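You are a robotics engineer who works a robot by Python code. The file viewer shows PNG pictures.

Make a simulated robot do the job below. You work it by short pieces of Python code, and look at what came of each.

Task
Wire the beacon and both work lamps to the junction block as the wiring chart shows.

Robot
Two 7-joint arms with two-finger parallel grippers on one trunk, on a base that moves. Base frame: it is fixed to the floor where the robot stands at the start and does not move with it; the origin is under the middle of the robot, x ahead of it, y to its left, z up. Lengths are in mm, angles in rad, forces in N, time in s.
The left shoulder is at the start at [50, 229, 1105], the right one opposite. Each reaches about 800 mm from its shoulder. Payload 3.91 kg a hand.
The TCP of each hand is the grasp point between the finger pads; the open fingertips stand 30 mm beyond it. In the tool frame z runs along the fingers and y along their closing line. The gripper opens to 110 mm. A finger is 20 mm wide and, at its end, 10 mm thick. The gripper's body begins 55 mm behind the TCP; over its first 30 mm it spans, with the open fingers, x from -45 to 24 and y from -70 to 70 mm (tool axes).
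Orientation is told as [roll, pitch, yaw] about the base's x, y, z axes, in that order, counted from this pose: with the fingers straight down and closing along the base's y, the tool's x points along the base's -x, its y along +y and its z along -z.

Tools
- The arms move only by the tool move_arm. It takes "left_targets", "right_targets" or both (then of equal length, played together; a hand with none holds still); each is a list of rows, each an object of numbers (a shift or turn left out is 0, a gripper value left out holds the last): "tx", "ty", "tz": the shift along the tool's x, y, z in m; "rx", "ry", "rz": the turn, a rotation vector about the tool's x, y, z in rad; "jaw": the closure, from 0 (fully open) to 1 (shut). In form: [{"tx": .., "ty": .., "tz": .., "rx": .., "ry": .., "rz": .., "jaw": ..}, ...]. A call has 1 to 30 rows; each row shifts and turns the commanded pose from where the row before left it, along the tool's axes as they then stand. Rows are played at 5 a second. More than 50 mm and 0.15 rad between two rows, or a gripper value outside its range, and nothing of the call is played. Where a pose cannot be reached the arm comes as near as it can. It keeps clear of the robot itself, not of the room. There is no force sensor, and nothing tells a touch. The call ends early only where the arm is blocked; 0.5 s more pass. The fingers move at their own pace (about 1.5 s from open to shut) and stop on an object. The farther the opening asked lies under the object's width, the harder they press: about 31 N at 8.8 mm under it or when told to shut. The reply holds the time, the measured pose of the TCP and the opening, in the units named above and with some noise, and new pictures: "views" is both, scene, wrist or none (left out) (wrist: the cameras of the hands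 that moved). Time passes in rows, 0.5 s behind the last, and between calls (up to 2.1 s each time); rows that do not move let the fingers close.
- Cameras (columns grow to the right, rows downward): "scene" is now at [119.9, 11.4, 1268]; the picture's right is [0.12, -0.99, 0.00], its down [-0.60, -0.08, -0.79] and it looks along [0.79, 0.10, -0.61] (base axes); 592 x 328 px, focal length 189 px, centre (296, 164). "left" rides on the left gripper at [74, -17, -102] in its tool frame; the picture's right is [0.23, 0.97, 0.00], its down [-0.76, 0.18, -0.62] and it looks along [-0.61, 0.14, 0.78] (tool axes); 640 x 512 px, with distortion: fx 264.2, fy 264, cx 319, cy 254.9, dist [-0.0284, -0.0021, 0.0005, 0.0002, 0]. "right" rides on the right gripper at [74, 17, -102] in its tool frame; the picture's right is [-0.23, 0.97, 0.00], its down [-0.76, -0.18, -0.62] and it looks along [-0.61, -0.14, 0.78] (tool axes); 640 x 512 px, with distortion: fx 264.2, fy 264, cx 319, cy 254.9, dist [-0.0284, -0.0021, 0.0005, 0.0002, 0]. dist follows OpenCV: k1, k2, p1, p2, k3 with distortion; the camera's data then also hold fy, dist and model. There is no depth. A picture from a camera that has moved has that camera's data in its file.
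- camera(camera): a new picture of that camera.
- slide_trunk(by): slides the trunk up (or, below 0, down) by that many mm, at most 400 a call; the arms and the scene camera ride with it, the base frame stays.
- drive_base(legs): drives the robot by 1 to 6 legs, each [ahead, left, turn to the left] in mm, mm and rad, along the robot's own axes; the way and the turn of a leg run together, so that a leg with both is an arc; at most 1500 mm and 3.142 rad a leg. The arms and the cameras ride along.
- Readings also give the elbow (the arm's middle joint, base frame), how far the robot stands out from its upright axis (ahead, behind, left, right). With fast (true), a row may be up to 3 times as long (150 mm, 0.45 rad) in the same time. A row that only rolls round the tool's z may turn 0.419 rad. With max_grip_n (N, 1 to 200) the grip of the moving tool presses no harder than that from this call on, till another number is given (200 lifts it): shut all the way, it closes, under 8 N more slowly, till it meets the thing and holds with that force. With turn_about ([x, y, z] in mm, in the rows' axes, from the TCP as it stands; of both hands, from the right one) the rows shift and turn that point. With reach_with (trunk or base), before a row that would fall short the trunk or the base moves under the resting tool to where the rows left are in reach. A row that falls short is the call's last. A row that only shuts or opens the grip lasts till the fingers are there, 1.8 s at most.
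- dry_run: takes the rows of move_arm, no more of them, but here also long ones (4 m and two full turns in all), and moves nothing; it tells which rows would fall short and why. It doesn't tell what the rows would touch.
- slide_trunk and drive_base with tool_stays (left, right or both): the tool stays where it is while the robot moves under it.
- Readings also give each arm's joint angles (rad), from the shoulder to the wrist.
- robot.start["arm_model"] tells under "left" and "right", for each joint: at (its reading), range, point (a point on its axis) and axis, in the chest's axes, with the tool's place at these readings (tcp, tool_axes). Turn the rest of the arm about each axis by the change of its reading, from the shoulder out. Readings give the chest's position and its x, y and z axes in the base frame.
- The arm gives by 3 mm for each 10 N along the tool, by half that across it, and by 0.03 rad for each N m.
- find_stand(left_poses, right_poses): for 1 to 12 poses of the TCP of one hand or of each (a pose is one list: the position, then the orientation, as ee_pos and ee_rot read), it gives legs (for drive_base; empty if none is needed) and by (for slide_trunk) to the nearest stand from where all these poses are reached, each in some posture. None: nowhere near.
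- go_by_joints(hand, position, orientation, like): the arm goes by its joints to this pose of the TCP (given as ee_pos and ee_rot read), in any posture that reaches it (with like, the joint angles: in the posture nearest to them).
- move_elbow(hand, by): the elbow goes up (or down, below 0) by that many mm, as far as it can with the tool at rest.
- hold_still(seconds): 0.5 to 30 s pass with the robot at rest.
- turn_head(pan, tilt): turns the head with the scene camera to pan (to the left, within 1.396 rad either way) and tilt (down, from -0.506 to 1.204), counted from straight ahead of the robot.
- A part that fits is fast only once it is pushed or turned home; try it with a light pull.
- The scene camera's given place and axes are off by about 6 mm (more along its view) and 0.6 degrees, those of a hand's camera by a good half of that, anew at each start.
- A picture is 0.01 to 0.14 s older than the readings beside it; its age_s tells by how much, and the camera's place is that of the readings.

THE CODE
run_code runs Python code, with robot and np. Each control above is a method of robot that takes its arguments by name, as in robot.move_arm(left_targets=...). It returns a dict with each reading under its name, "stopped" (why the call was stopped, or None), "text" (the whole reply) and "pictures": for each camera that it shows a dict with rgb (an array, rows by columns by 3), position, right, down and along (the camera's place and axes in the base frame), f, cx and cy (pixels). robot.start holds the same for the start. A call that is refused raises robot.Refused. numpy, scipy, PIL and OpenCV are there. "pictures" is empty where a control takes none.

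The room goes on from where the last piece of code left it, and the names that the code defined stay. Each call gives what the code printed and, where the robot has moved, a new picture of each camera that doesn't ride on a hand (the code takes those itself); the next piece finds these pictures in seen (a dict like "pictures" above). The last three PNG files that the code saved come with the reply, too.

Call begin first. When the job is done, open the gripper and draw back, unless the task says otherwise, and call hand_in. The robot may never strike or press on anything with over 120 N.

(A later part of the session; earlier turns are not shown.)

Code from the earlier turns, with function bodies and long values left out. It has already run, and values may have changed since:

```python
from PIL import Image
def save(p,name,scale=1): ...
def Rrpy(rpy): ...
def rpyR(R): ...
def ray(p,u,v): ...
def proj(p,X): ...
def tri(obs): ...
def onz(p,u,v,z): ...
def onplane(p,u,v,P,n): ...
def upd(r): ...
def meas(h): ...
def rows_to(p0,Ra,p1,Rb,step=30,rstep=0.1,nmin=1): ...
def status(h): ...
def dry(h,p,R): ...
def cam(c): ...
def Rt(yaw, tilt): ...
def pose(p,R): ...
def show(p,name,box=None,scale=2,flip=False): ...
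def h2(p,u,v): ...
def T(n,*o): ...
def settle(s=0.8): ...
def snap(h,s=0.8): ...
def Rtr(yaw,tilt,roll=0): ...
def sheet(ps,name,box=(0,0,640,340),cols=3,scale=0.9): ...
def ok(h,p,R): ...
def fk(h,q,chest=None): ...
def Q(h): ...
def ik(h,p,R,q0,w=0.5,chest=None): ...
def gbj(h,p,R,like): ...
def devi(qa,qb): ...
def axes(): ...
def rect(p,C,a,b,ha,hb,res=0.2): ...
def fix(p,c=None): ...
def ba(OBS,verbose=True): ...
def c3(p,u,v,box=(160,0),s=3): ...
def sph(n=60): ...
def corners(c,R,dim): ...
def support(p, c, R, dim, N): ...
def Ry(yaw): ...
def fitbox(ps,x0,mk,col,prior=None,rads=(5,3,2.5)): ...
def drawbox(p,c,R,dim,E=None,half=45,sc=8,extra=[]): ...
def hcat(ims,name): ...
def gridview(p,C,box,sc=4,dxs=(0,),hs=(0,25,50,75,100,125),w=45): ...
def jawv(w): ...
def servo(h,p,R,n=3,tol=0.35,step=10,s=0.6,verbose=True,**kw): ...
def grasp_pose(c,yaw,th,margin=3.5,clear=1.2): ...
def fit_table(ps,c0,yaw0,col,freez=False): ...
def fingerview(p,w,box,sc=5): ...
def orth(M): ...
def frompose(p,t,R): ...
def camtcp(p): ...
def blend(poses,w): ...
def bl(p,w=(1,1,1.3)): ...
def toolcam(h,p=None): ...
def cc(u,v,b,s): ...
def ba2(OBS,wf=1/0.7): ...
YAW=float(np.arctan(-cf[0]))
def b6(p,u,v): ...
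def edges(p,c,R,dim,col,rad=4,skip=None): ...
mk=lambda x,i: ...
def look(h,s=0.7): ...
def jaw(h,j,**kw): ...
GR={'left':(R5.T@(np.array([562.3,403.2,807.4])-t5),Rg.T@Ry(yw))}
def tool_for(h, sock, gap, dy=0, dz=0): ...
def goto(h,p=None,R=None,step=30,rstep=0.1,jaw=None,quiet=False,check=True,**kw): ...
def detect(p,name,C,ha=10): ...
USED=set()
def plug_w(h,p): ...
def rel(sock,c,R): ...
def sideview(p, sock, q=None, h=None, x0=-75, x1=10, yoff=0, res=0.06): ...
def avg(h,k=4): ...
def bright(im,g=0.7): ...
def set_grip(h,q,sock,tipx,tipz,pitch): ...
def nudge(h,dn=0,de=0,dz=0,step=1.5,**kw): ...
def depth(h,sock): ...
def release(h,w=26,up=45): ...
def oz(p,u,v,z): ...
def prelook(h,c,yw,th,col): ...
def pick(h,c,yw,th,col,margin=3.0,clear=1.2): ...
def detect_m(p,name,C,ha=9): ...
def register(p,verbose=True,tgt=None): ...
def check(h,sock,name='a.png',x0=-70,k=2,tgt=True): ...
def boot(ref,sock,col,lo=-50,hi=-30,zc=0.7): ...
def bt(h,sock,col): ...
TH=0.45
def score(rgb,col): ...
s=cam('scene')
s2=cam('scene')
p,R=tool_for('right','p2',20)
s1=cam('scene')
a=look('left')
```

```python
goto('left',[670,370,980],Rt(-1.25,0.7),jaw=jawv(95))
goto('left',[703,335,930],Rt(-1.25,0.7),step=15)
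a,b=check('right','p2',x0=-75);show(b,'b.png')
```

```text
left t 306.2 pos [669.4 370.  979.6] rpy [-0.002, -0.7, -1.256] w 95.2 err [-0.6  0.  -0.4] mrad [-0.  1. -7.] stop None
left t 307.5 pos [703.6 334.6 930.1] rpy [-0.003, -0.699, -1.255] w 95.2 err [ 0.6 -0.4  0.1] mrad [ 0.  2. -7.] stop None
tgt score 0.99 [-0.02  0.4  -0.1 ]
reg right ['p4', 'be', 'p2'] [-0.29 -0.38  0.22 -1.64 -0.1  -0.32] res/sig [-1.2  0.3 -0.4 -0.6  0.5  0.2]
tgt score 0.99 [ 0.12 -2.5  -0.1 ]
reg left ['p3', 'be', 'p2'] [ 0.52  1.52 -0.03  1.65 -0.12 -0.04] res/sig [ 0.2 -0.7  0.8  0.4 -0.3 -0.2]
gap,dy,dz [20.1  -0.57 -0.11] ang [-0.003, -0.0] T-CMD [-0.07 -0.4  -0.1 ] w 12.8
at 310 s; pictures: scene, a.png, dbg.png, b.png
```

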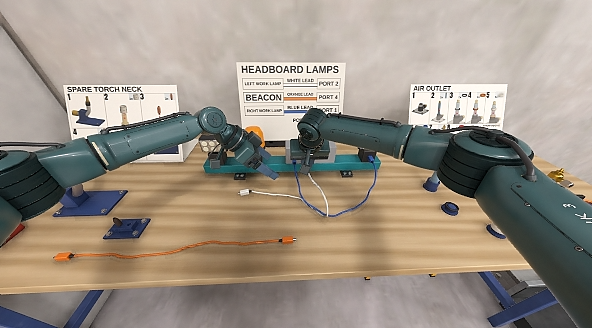

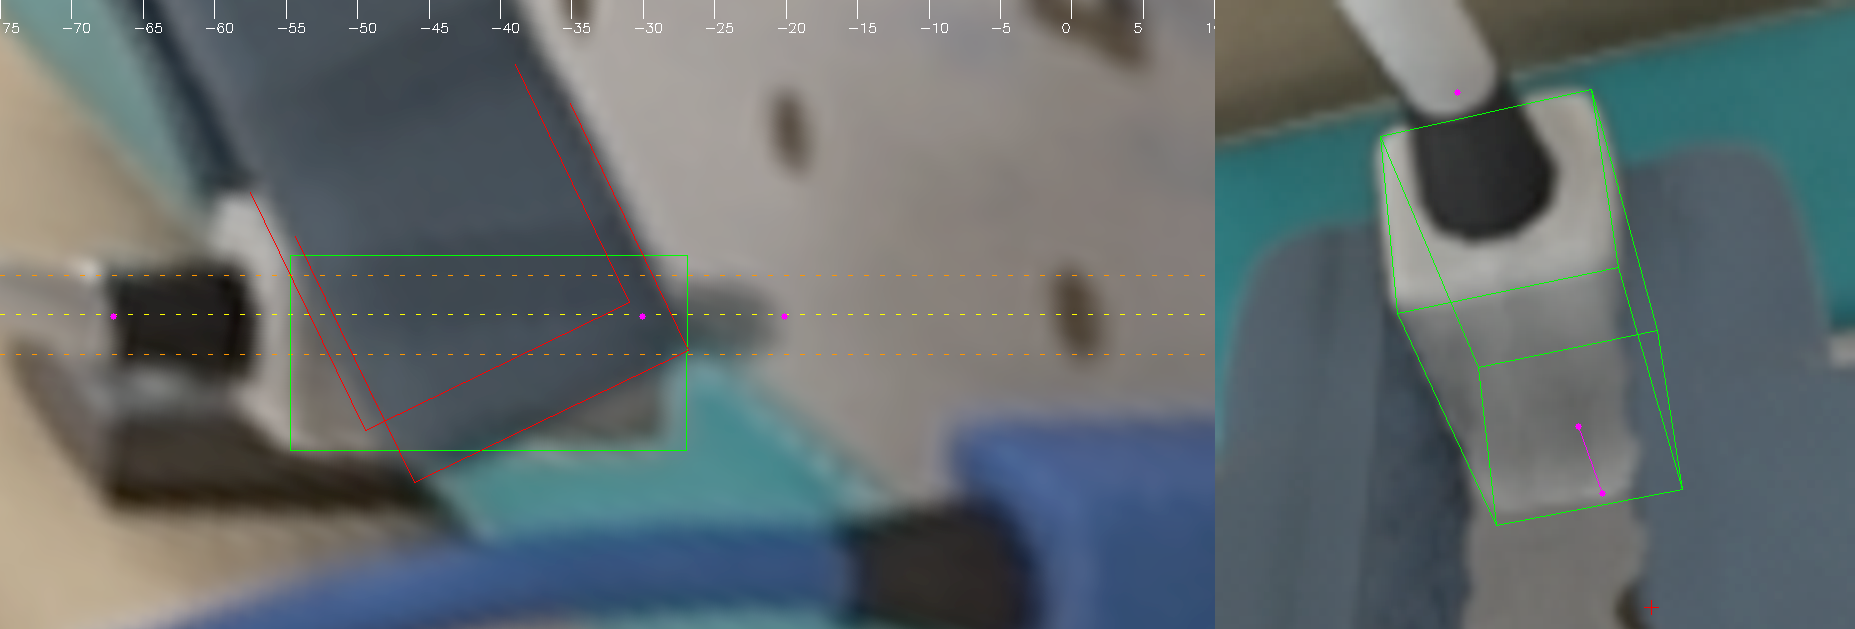

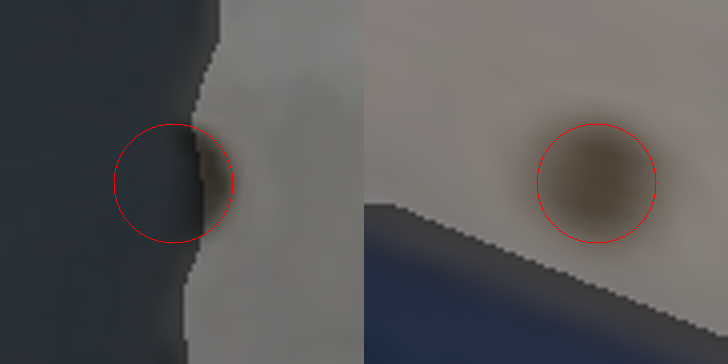

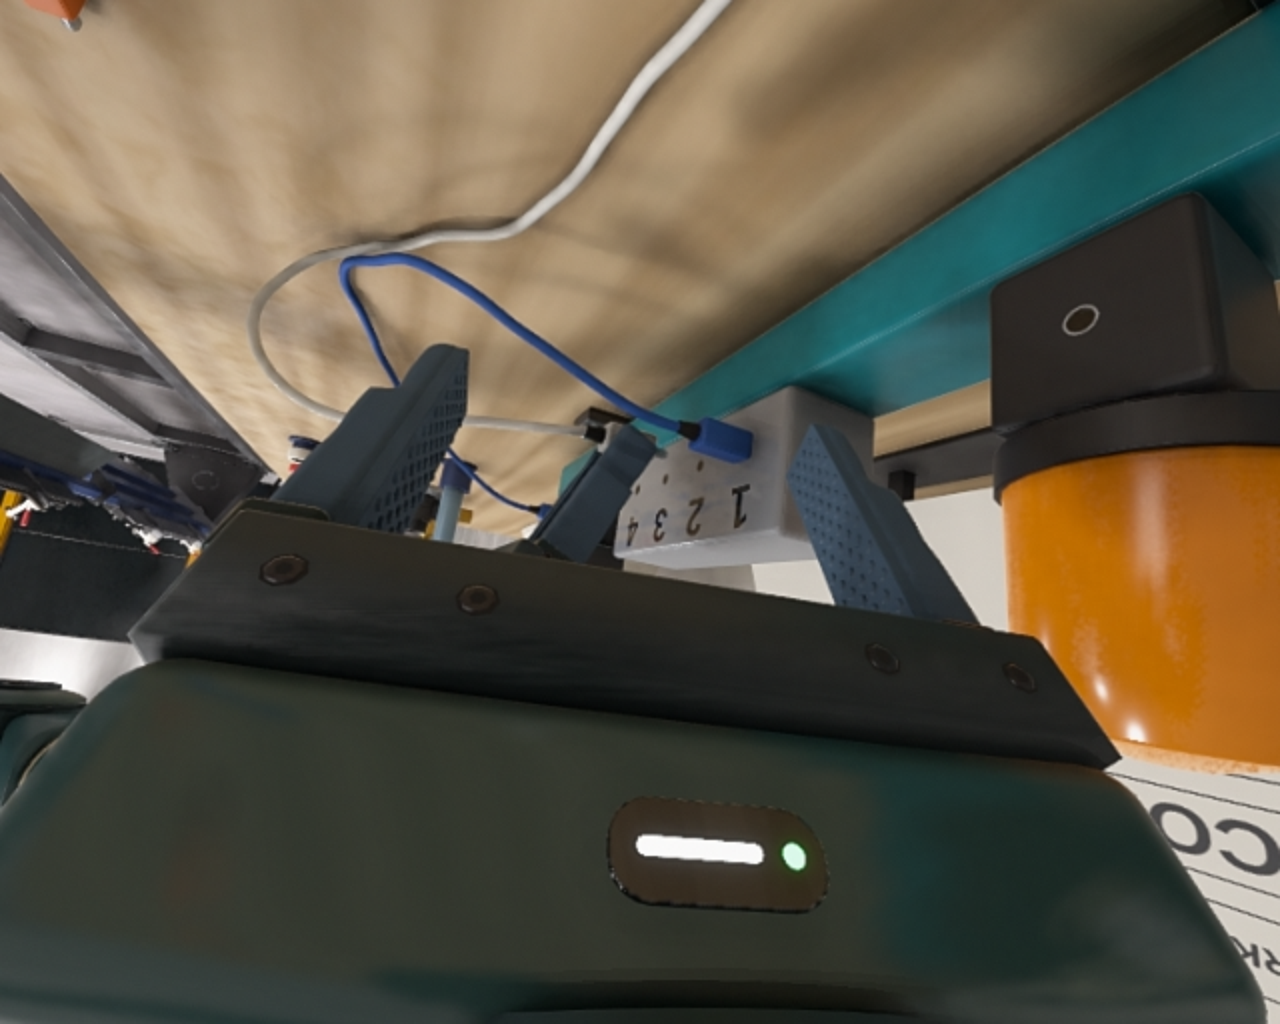

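```python
set_grip('right',a,'p2',-20.6,-0.35,0.0)
nudge('right',15.5,0.7,0.35,step=2.5)
a,b=check('right','p2')
```

```text
grip [ 0.73 -0.   28.85] tilt 0.44968265237941557
tgt score 0.79 [-0.   0.1  1. ]
reg right ['p4', 'p2'] [-1.   -0.04 -0.33 -1.54  0.17  0.36] res/sig [-0.6  2.1  0.2 -1. ]
tgt score 0.99 [ 0.12 -2.6   0.1 ]
reg left ['be', 'p2'] [ 0.6   1.48 -0.14  1.99 -0.07 -0.16] res/sig [ 0.8  0.6 -0.2 -0.7]
gap,dy,dz [ 5.75  0.43 -0.43] ang [-0.002, 0.0] T-CMD [-0.74 -0.15 -0.54] w 12.8
at 314 s; pictures: scene, a.png, dbg.png
```

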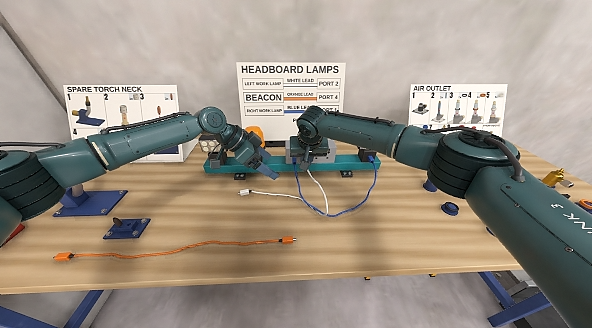

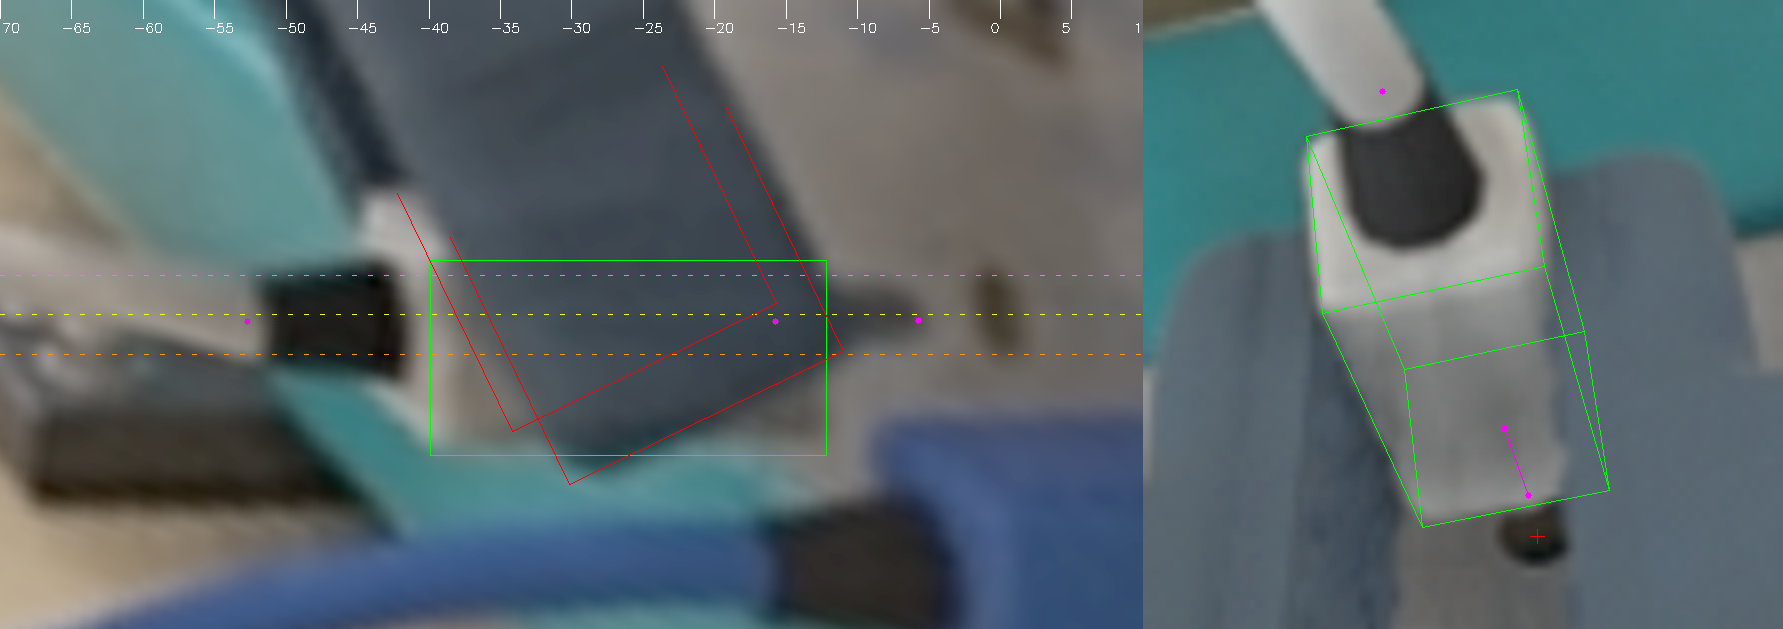

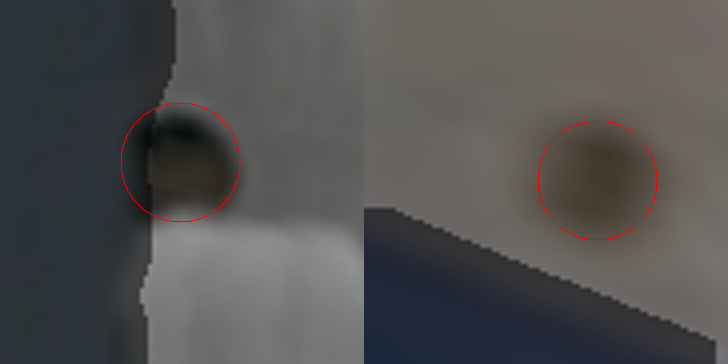

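```python
nudge('right',10.5,0,0.1,step=1.3)
a,b=check('right','p2',tgt=False)
```

```text
gap,dy,dz [-3.82 -0.12  0.33] ang [-0.004, -0.003] T-CMD [-1.57 -0.67  0.23] w 12.8
at 319 s; pictures: scene, a.png
```

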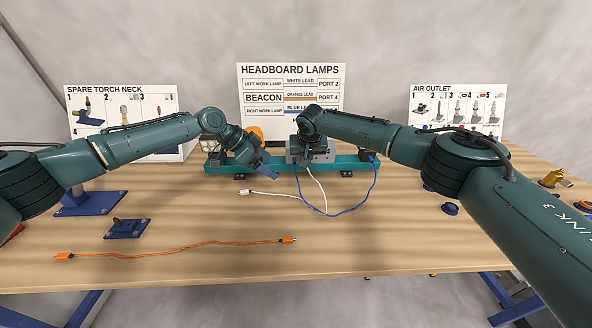

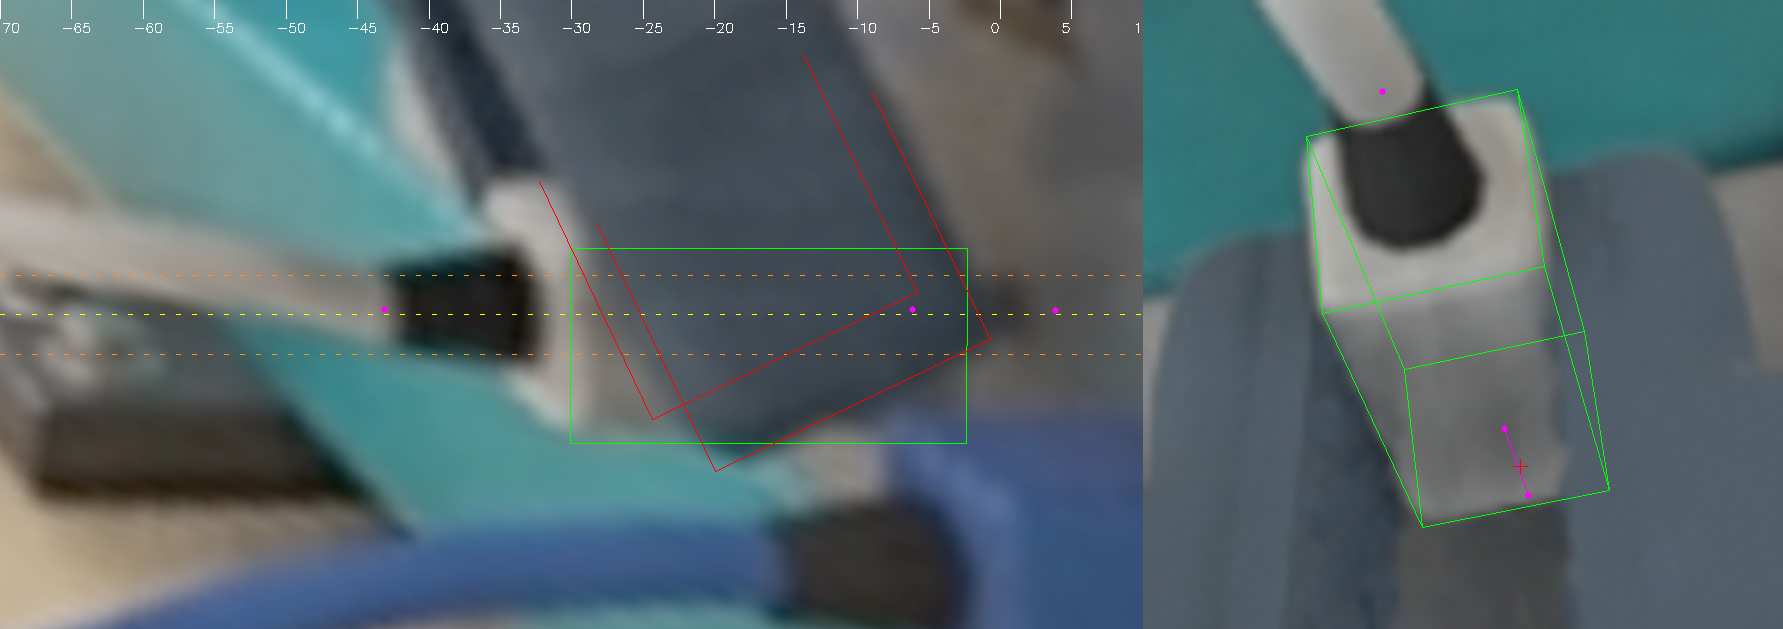

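```python
for d in [6,3,2,1.2]:
    nudge('right',d,step=1);x,b=bt('right','p2','bright')
a,b=check('right','p2',tgt=False)
```

```text
boot end -38.07 reading lag 2.8 w 12.8
boot end -36.02 reading lag 5.6 w 12.8
boot end -35.8 reading lag 7.5 w 12.8
boot end -35.7 reading lag 8.6 w 12.8
gap,dy,dz [-10.55  -0.27  -0.03] ang [-0.004, -0.013] T-CMD [-6.76 -1.01  0.23] w 12.8
at 330 s; pictures: scene, a.png
```

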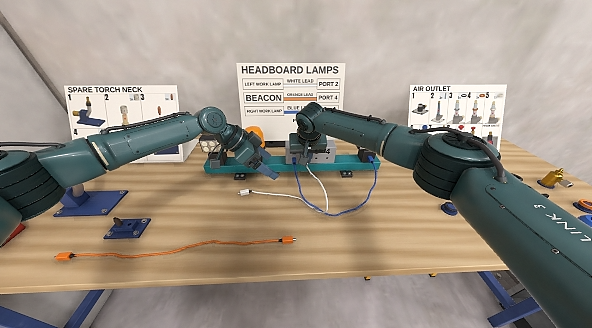

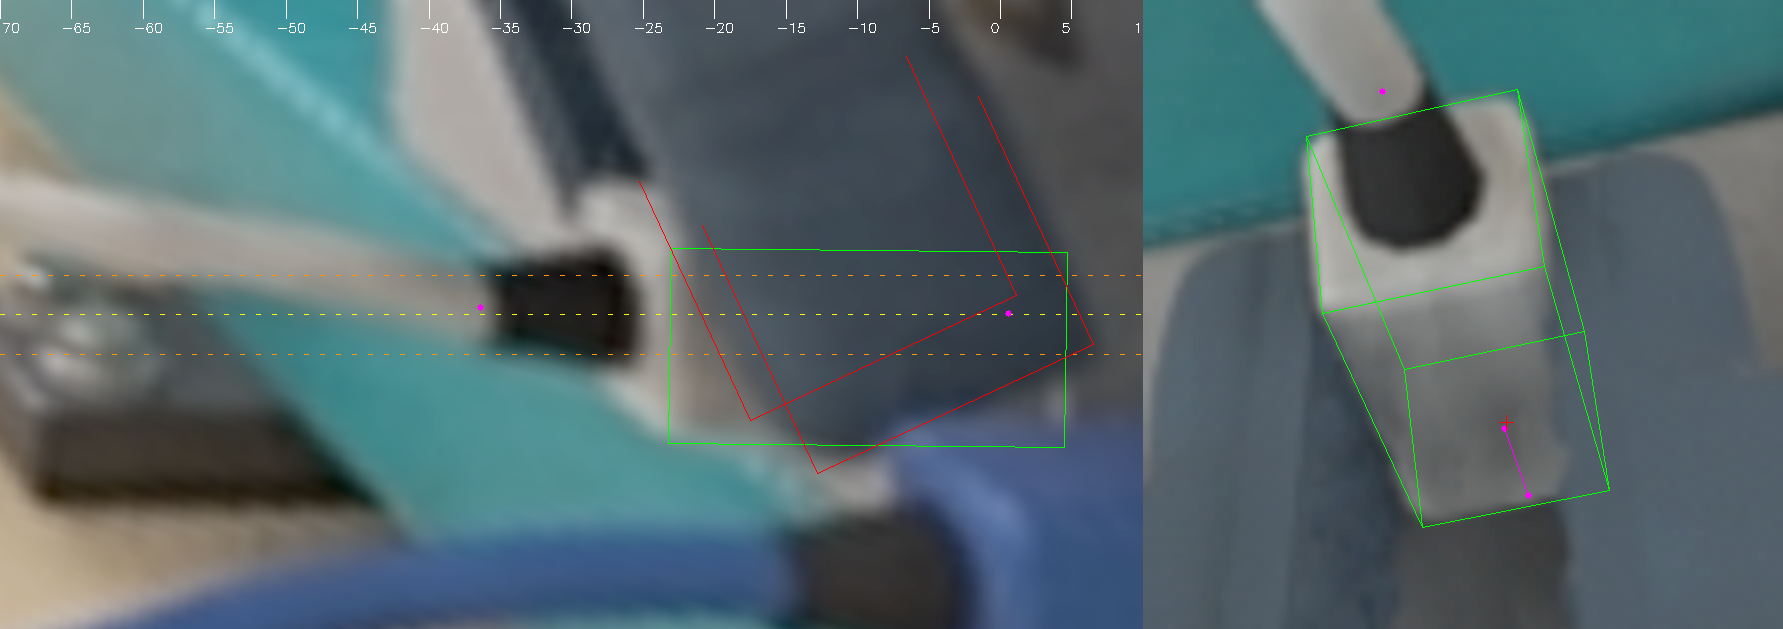

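```python
nudge('right',-7.0,step=1.5);depth('right','p2')
nudge('right',-2.2,step=1);depth('right','p2')
nudge('right',6,step=1.3);g,lag,a=depth('right','p2')
nudge('right',-lag,step=1.3);depth('right','p2')
release('right',w=22);USED.add('p2')
x,b=bt('right','p2','bright')
a=look('right')
Image.fromarray(bright(sideview(b,'p2',x0=-70))).save('a.png');show(a,'b.png')
```

```text
gap,dy,dz [-9.44  0.33  0.59] lag 1.21 w 12.8
gap,dy,dz [-9.17  0.45  0.71] lag -0.62 w 12.8
gap,dy,dz [-10.     0.05   0.27] lag 4.3 w 12.8
gap,dy,dz [-9.27  0.43  0.69] lag 0.88 w 12.8
right t 337.5 pos [774.  209.9 901.4] rpy [-0.005, -0.446, 0.043] w 22.0 err [-1.4   0.08  0.34] mrad [-5.  4. -5.] stop None
right t 339.8 pos [746.7 208.7 941.9] rpy [-0.005, -0.447, 0.043] w 22.0 err [-1.16  0.16  0.32] mrad [-5.  3. -5.] stop None
boot end -36.29 reading lag 1.2 w 22.0
at 342 s; pictures: scene, a.png, b.png
```

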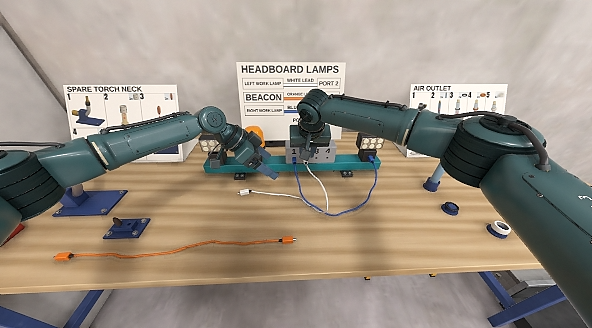

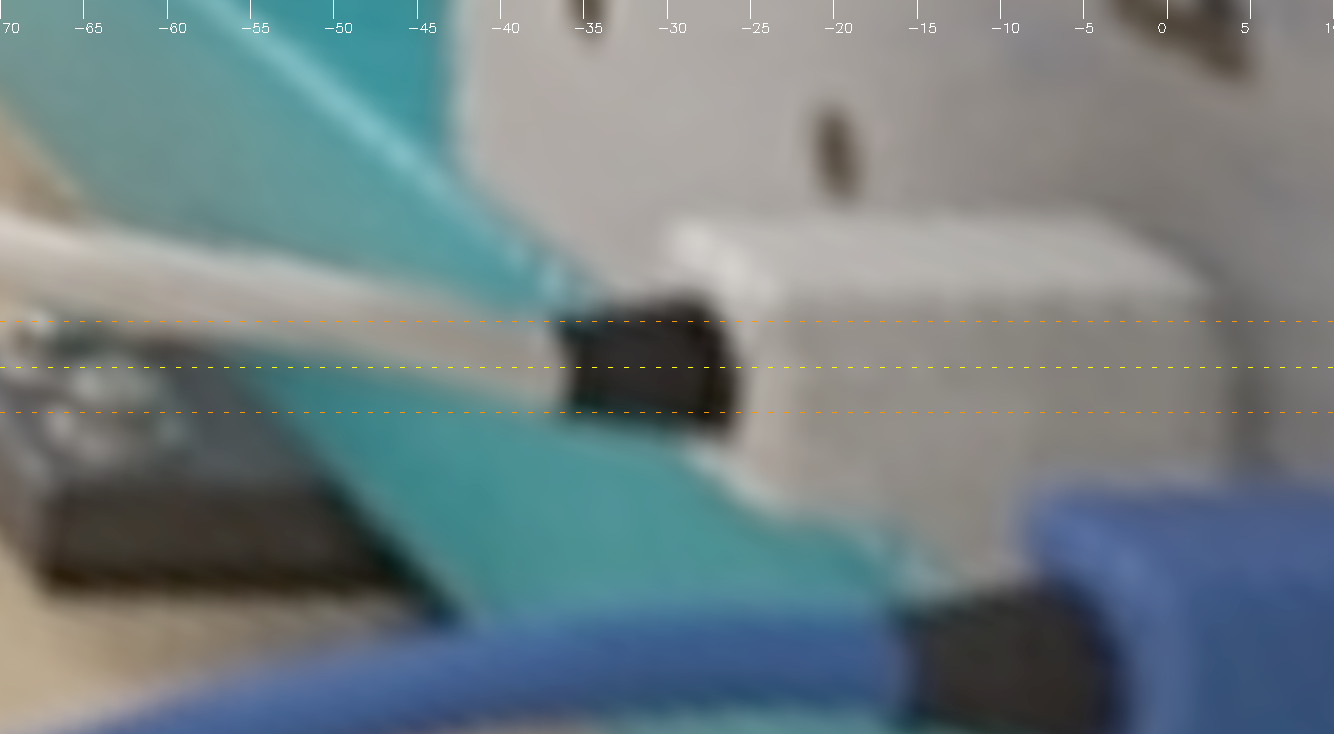

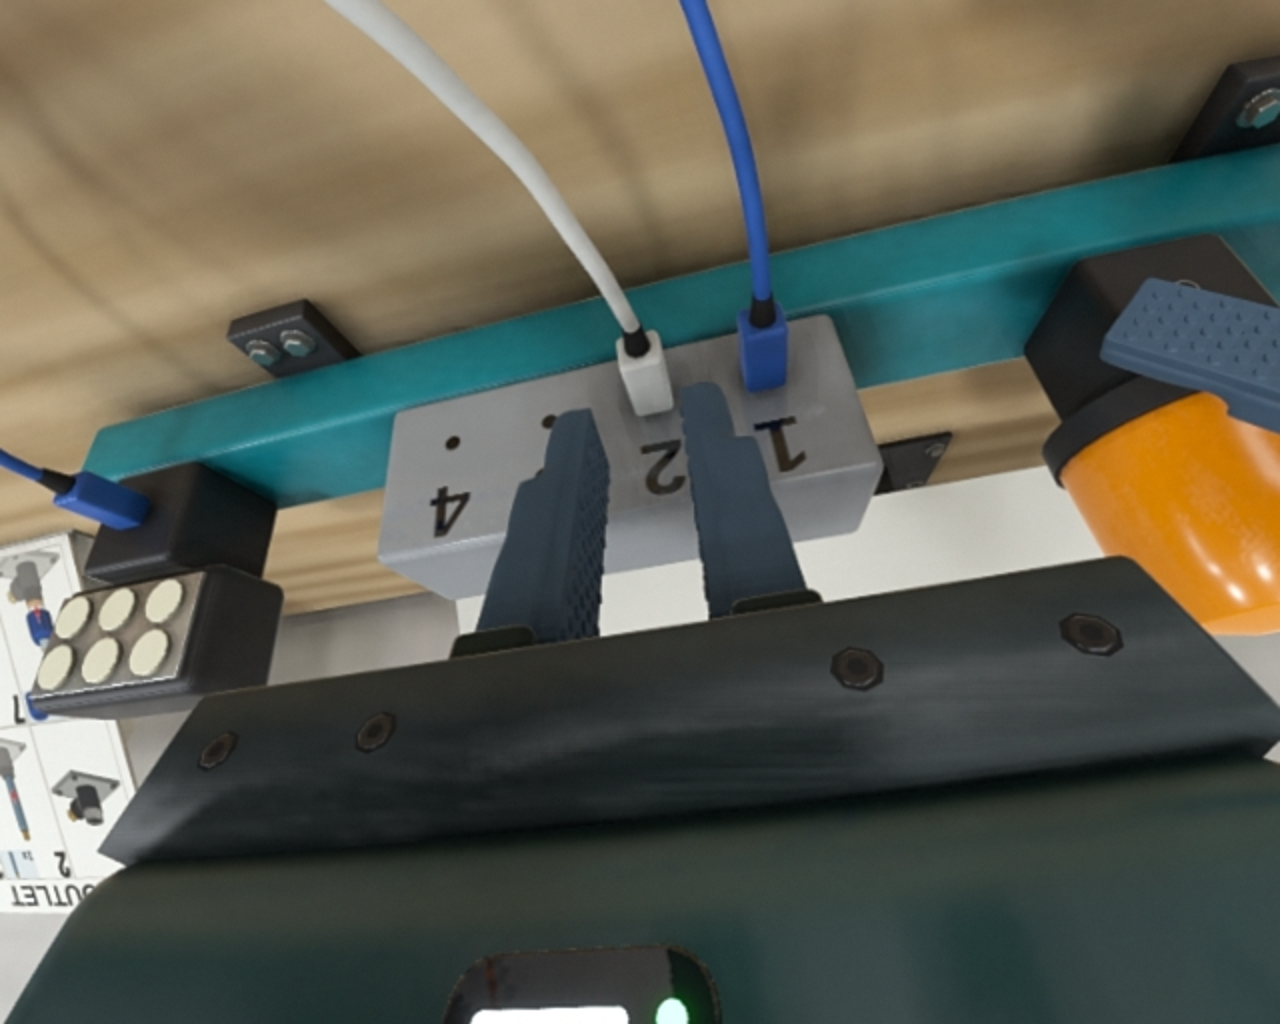

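```python
goto('right',[660,100,1030],Rt(0.3,0.5))
goto('left',[660,390,1000],Rt(-0.9,0.5))
goto('left',[670,430,960],Rt(0,0.1))
F1=look('left');show(F1,'a.png');print(Q('left'))
```

```text
right t 343.6 pos [ 658.9   99.  1032.4] rpy [-0.003, -0.505, 0.301] w 22.0 err [-1.1 -1.   2.4] mrad [-1. -6. -0.] stop None
left t 345.0 pos [660.8 390.1 999.9] rpy [0.0, -0.498, -0.895] w 95.2 err [ 0.8  0.1 -0.1] mrad [2. 1. 5.] stop None
left t 347.3 pos [670.7 430.6 959.7] rpy [0.001, -0.1, 0.0] w 95.2 err [ 0.7  0.6 -0.3] mrad [ 1. -0.  0.] stop None
[ 1.84  0.56 -1.85  1.39  1.75 -1.41  0.79]
at 348 s; pictures: scene, a.png
```

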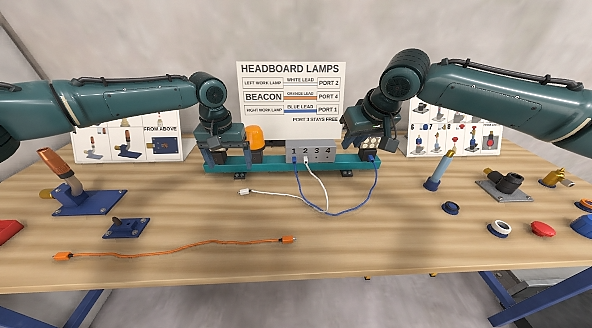

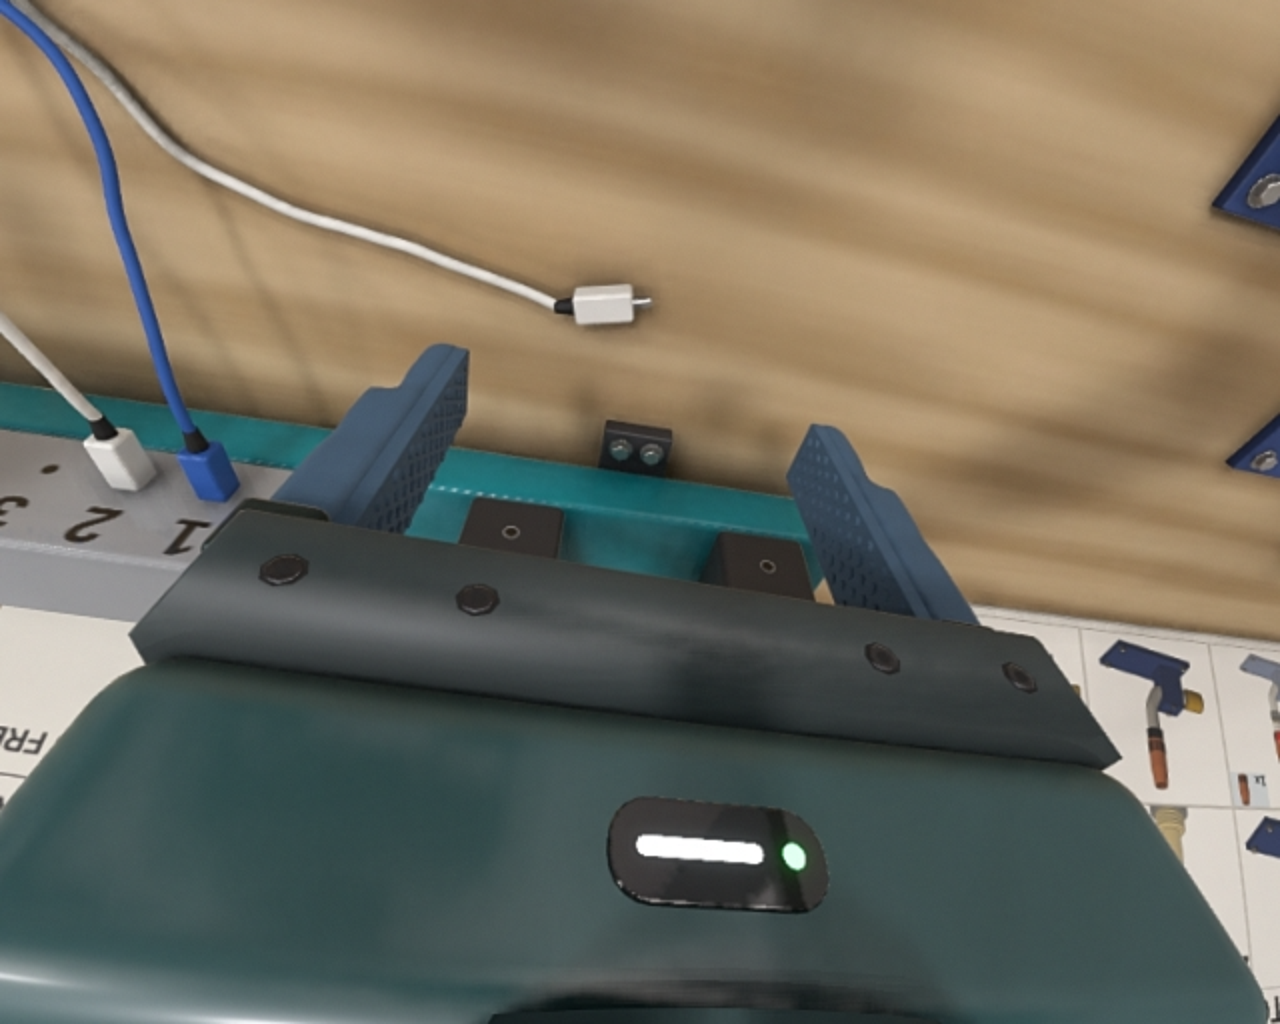

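```python
tipw=oz(F1,652,301,807.3);bw=oz(F1,555,307,807.3);print(tipw,bw,np.linalg.norm(tipw-bw))
d=tipw-bw;yw=np.arctan2(d[1],d[0]);print(yw)
c,yw,ims=fit_table([F1],(tipw+bw)/2,yw,'white')
TH=0.47
goto('left',[660,420,950],Rt(0.9,0.15),jaw=jawv(42))
goto('left',[c[0],c[1]+5,920],Rt(yw,0.15));print(Q('left'))
c,yw=prelook('left',c,yw,TH,'white');print(Q('left'))
goto('right',[650,120,980],Rt(1.1,0.6),jaw=jawv(100))
show(look('right'),'c.png')
```

```text
[688.8  437.68 807.3 ] [702.42 393.04 807.3 ] 46.67086768572801
1.8669800168720503
plug [695.82 415.1  807.3 ] 2.02 res 0.56 [46]
left t 350.5 pos [660.4 420.5 949.2] rpy [-0.003, -0.145, 0.901] w 42.0 err [ 0.4  0.5 -0.8] mrad [-6.  1.  1.] stop None
left t 353.3 pos [697.3 420.7 920.1] rpy [0.005, -0.149, 2.019] w 42.0 err [1.48 0.6  0.1 ] mrad [-3.  4. -1.] stop None
[ 1.76  0.29 -1.99  0.99  1.86 -1.51  2.65]
left t 354.3 pos [695.4 417.4 883.4] rpy [0.001, -0.1, 2.021] w 42.0 err [ 0.67  0.05 -0.18] mrad [-0.  1.  1.] stop None
left t 356.6 pos [702.1 404.7 857.1] rpy [0.003, -0.464, 2.02] w 42.0 err [ 0.85  0.86 -1.48] mrad [-7. -0.  1.] stop None
plug [695.5  415.62 807.3 ] 1.828 res 0.12 [57]
plug [695.   416.71 805.7 ] 1.813 res 0.2 [58, 65]
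[ 1.55 -0.07 -2.12  0.44  1.78 -1.71  2.5 ]
right t 359.5 pos [650.8 120.  979.7] rpy [0.0, -0.599, 1.103] w 100.2 err [ 0.8  0.  -0.3] mrad [-1.  0.  3.] stop None
at 360 s; pictures: scene, a.png, b.png, c.png
```

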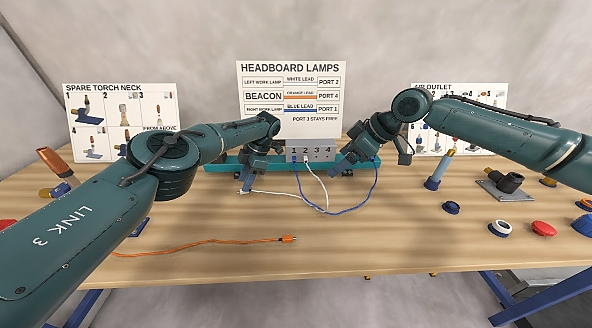

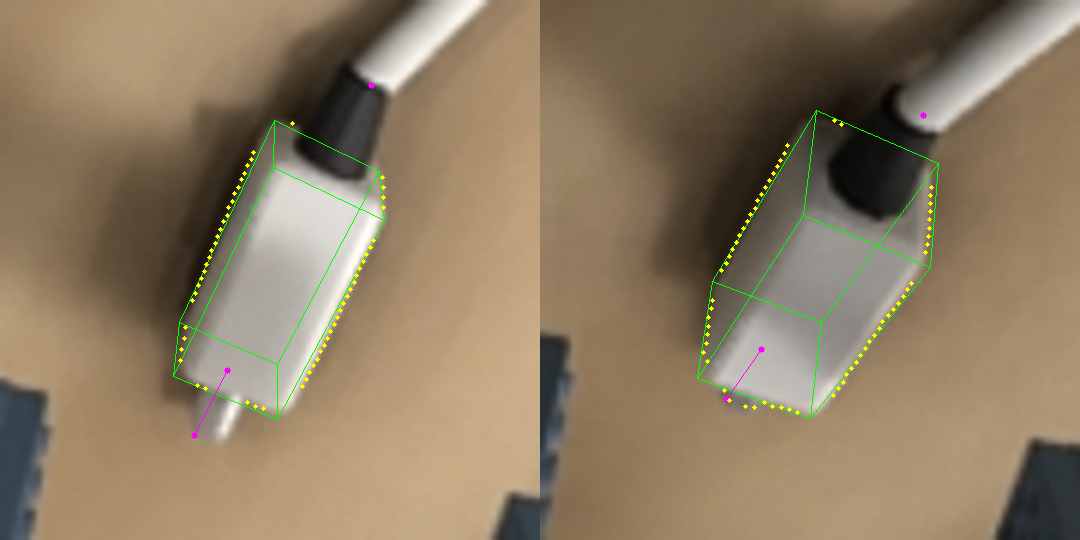

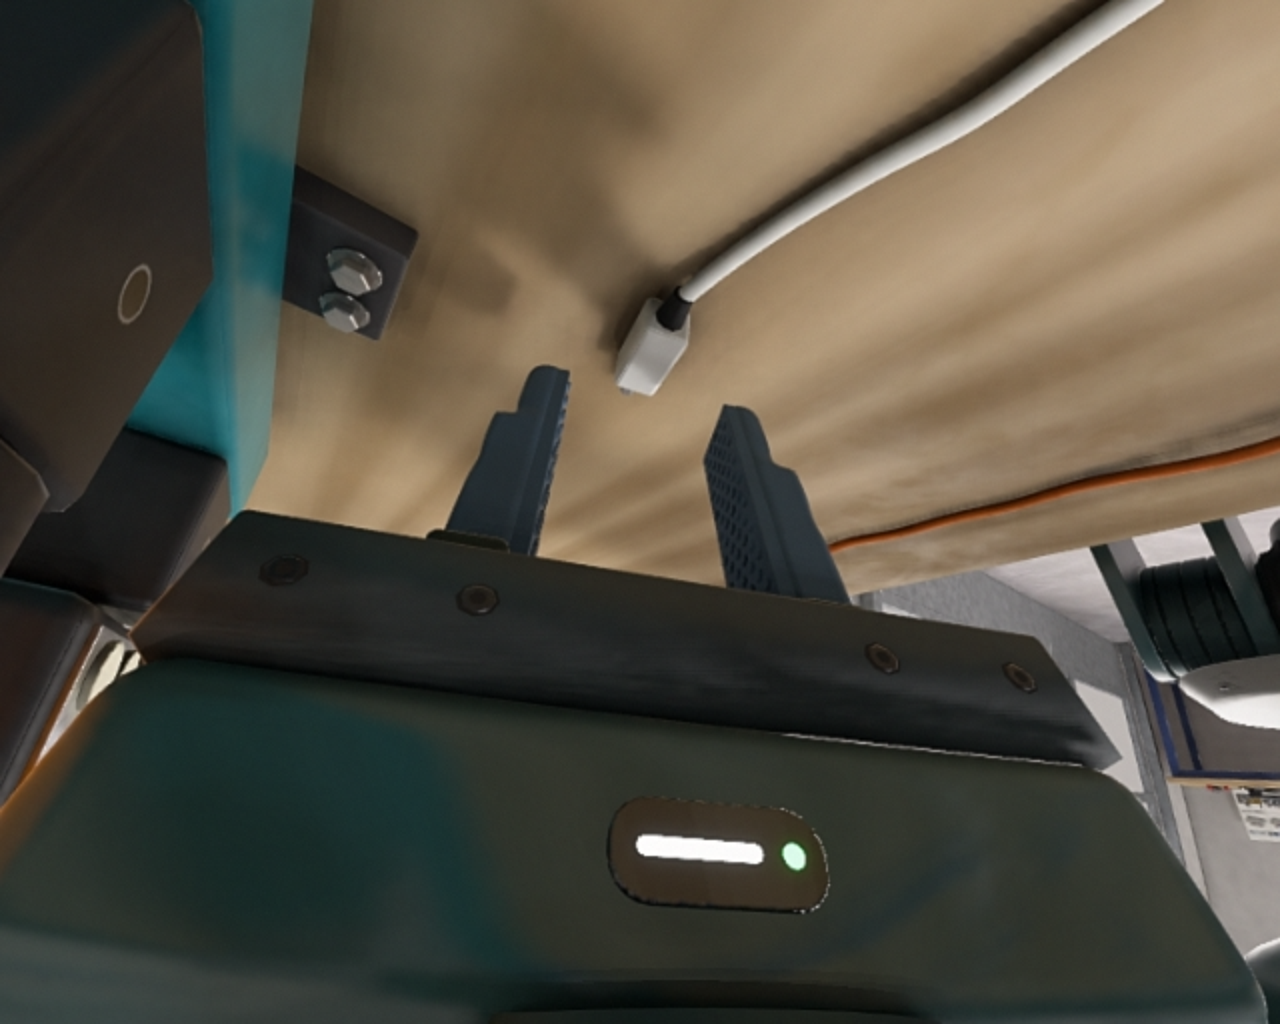

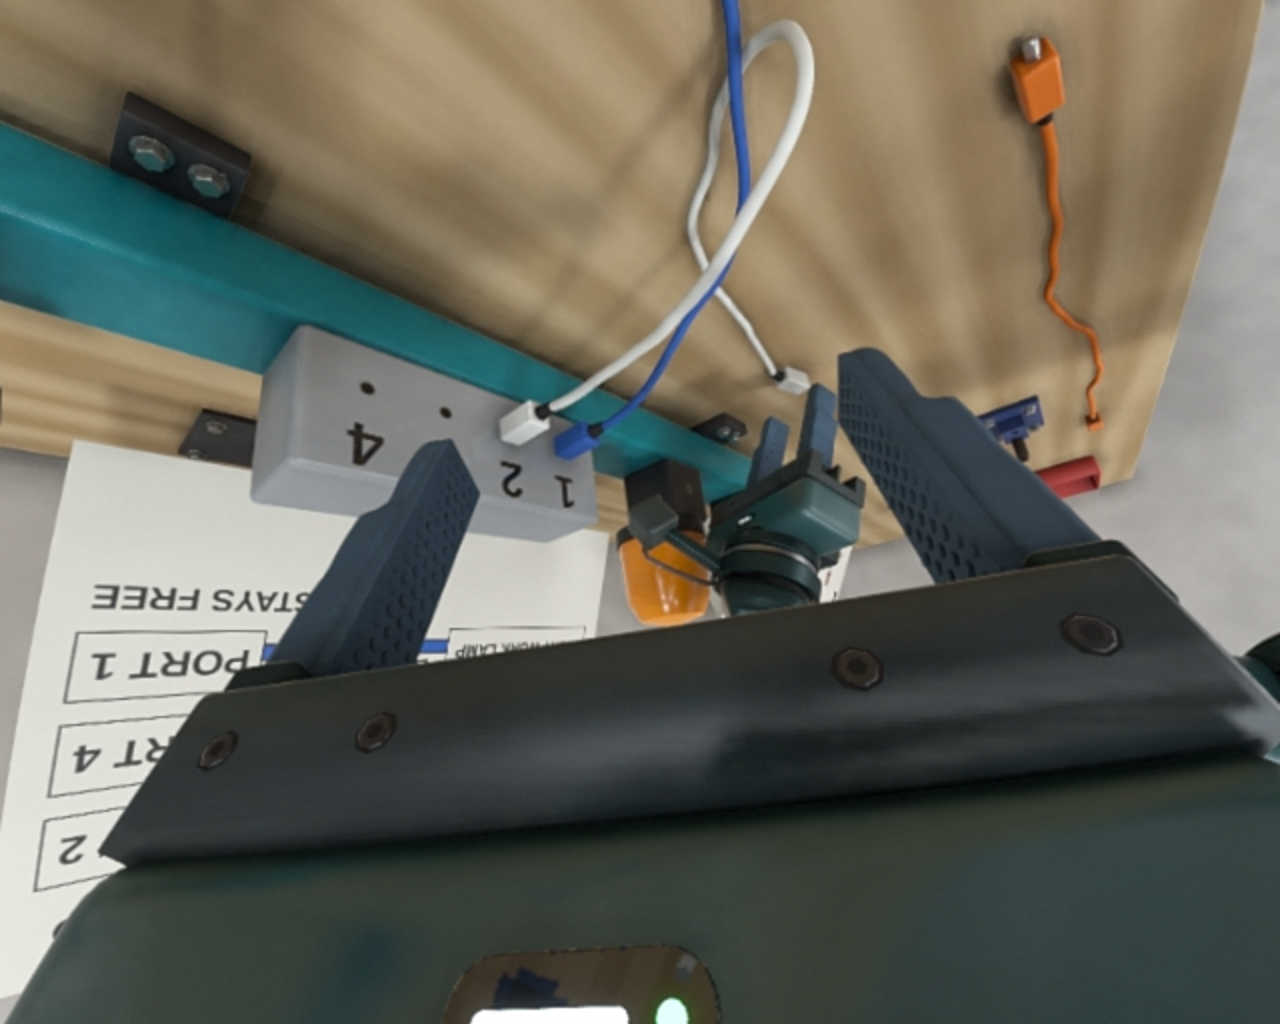

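```python
c=np.array([694.7,415.6,807.4]);yw=1.74
pg,Rg=grasp_pose(c,yw,TH,margin=3.0,clear=1.2)
goto('left',pg+[0,0,25],Rg,rstep=0.05);print(ok('left',pg,Rg),Q('left'))
a=look('left');show(a,'b.png')
b=look('right');show(b,'c.png',(280,160,460,330),6)
c_,yw_,ims=fit_table([a],c,1.85,'white');hcat(ims,'a.png')
```

```text
left t 361.9 pos [698.3 403.4 858.6] rpy [0.001, -0.467, 1.739] w 42.0 err [1.49 0.12 0.32] mrad [-3.  0. -1.] stop None
True [ 1.62  0.04 -2.12  0.76  1.7  -1.59  2.43]
plug [695.68 416.36 807.3 ] 1.875 res 0.47 [63]
at 363 s; pictures: scene, b.png, c.png, a.png
```

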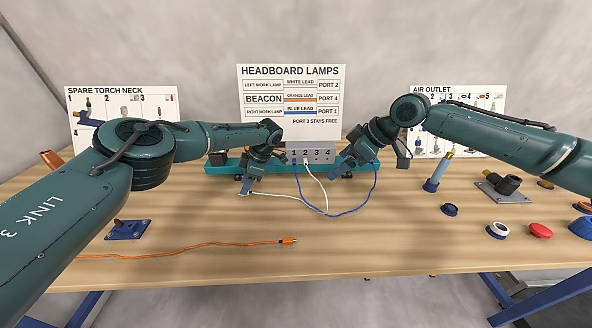

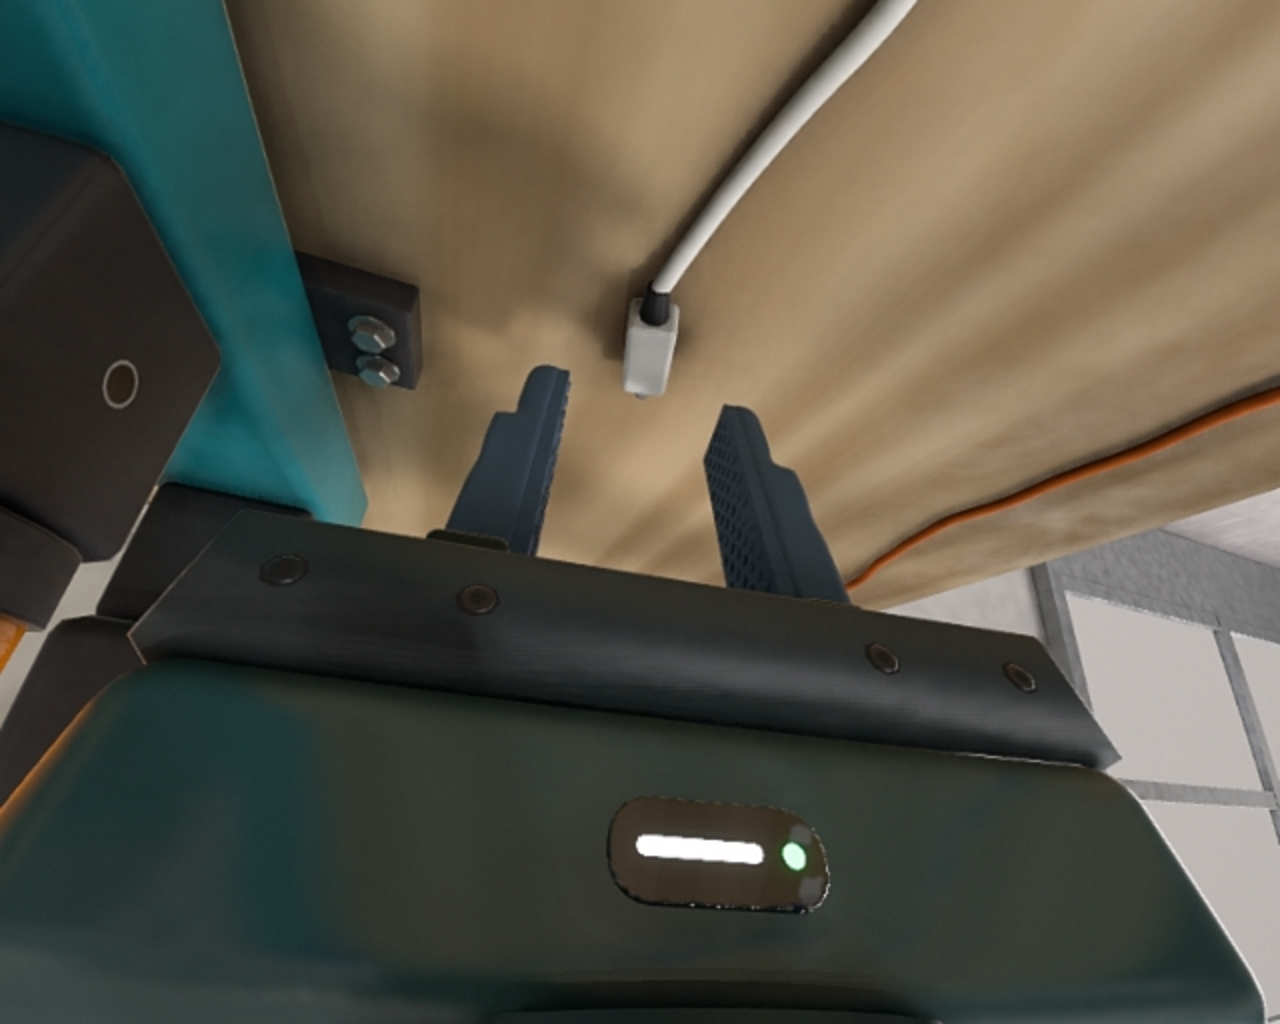

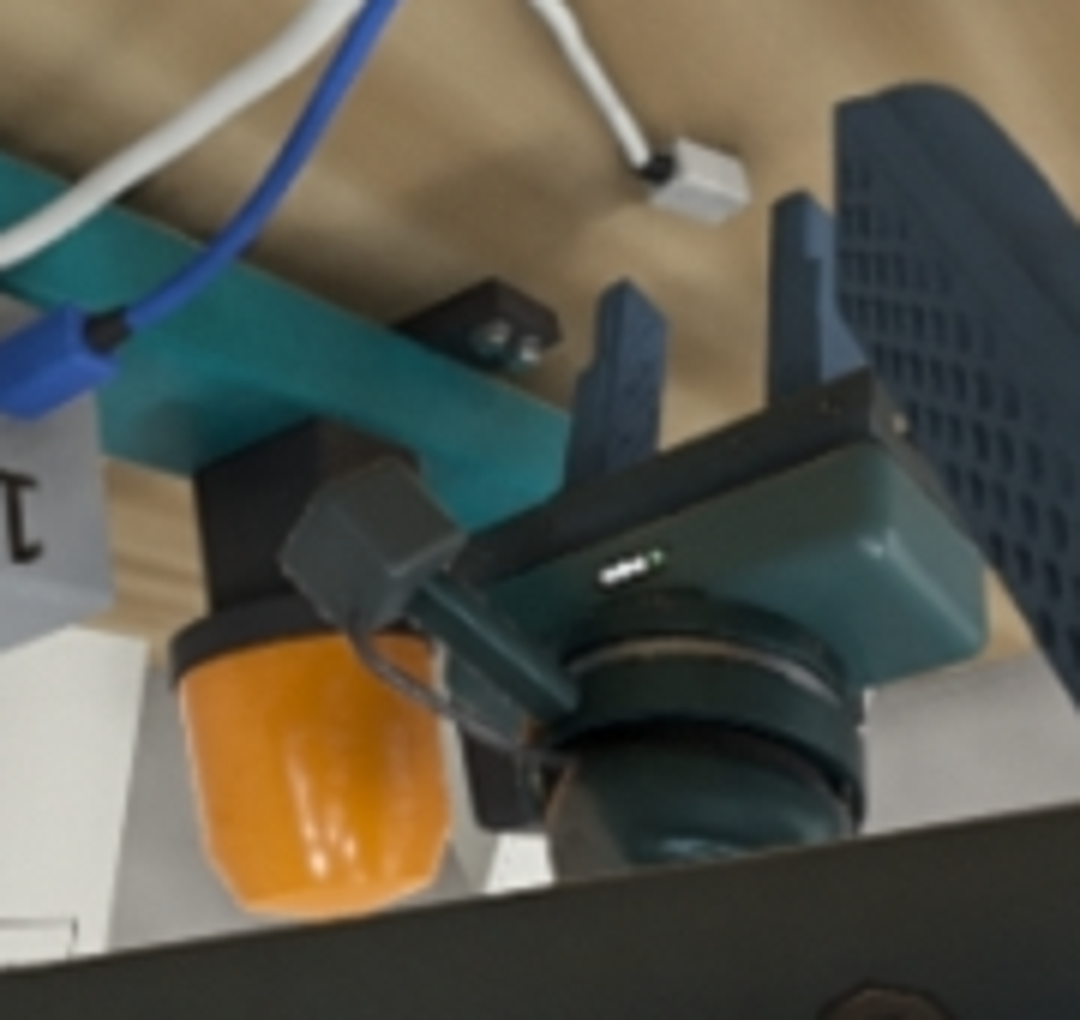

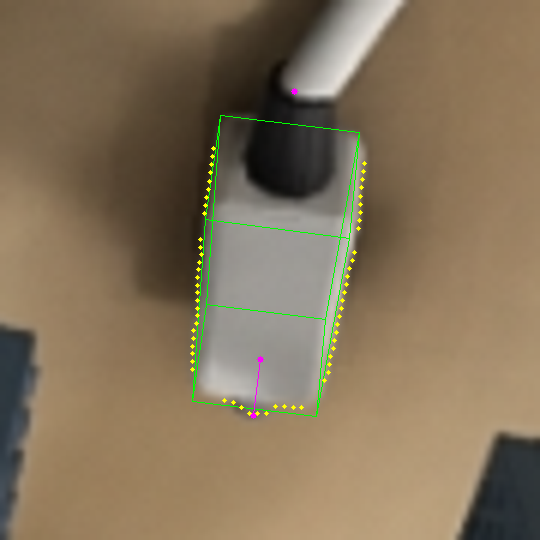

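```python
c=np.array([695.0,416.0,807.4])
PK=pick('left',c,1.76,TH,'white');print(GR['left'])
```

```text
left t 365.1 pos [698.7 403.1 834.1] rpy [0.001, -0.466, 1.759] w 42.0 err [ 1.35 -0.62  0.82] mrad [-4.  0. -1.] stop None
plug [695.56 416.2  807.3 ] 1.827 res 0.31 [64]
rel to fit [ 0.56  0.2  -0.1 ]
left t 366.6 pos [698.8 403.2 834.4] rpy [0.001, -0.466, 1.759] w 19.8 err [ 1.45 -0.52  1.12] mrad [-4.  0. -1.] stop None
left t 367.2 pos [698.8 403.2 834.4] rpy [0.001, -0.466, 1.759] w 13.0 err [ 1.45 -0.52  1.12] mrad [-4.  0. -1.] stop None
left t 369.3 pos [697.9 402.5 863.7] rpy [0.001, -0.466, 1.759] w 13.0 err [-0.02  1.73  0.42] mrad [-4.  0. -1.] stop None
left t 370.0 pos [697.9 402.4 863.6] rpy [0.001, -0.466, 1.759] w 13.0 err [-0.02  1.63  0.32] mrad [-4.  0. -1.] stop None
(array([ 0.78,  0.  , 29.4 ]), array([[-0.89, -0.  , -0.45],
       [-0.  ,  1.  ,  0.  ],
       [ 0.45, -0.  , -0.89]]))
at 370 s; pictures: scene, a.png
```

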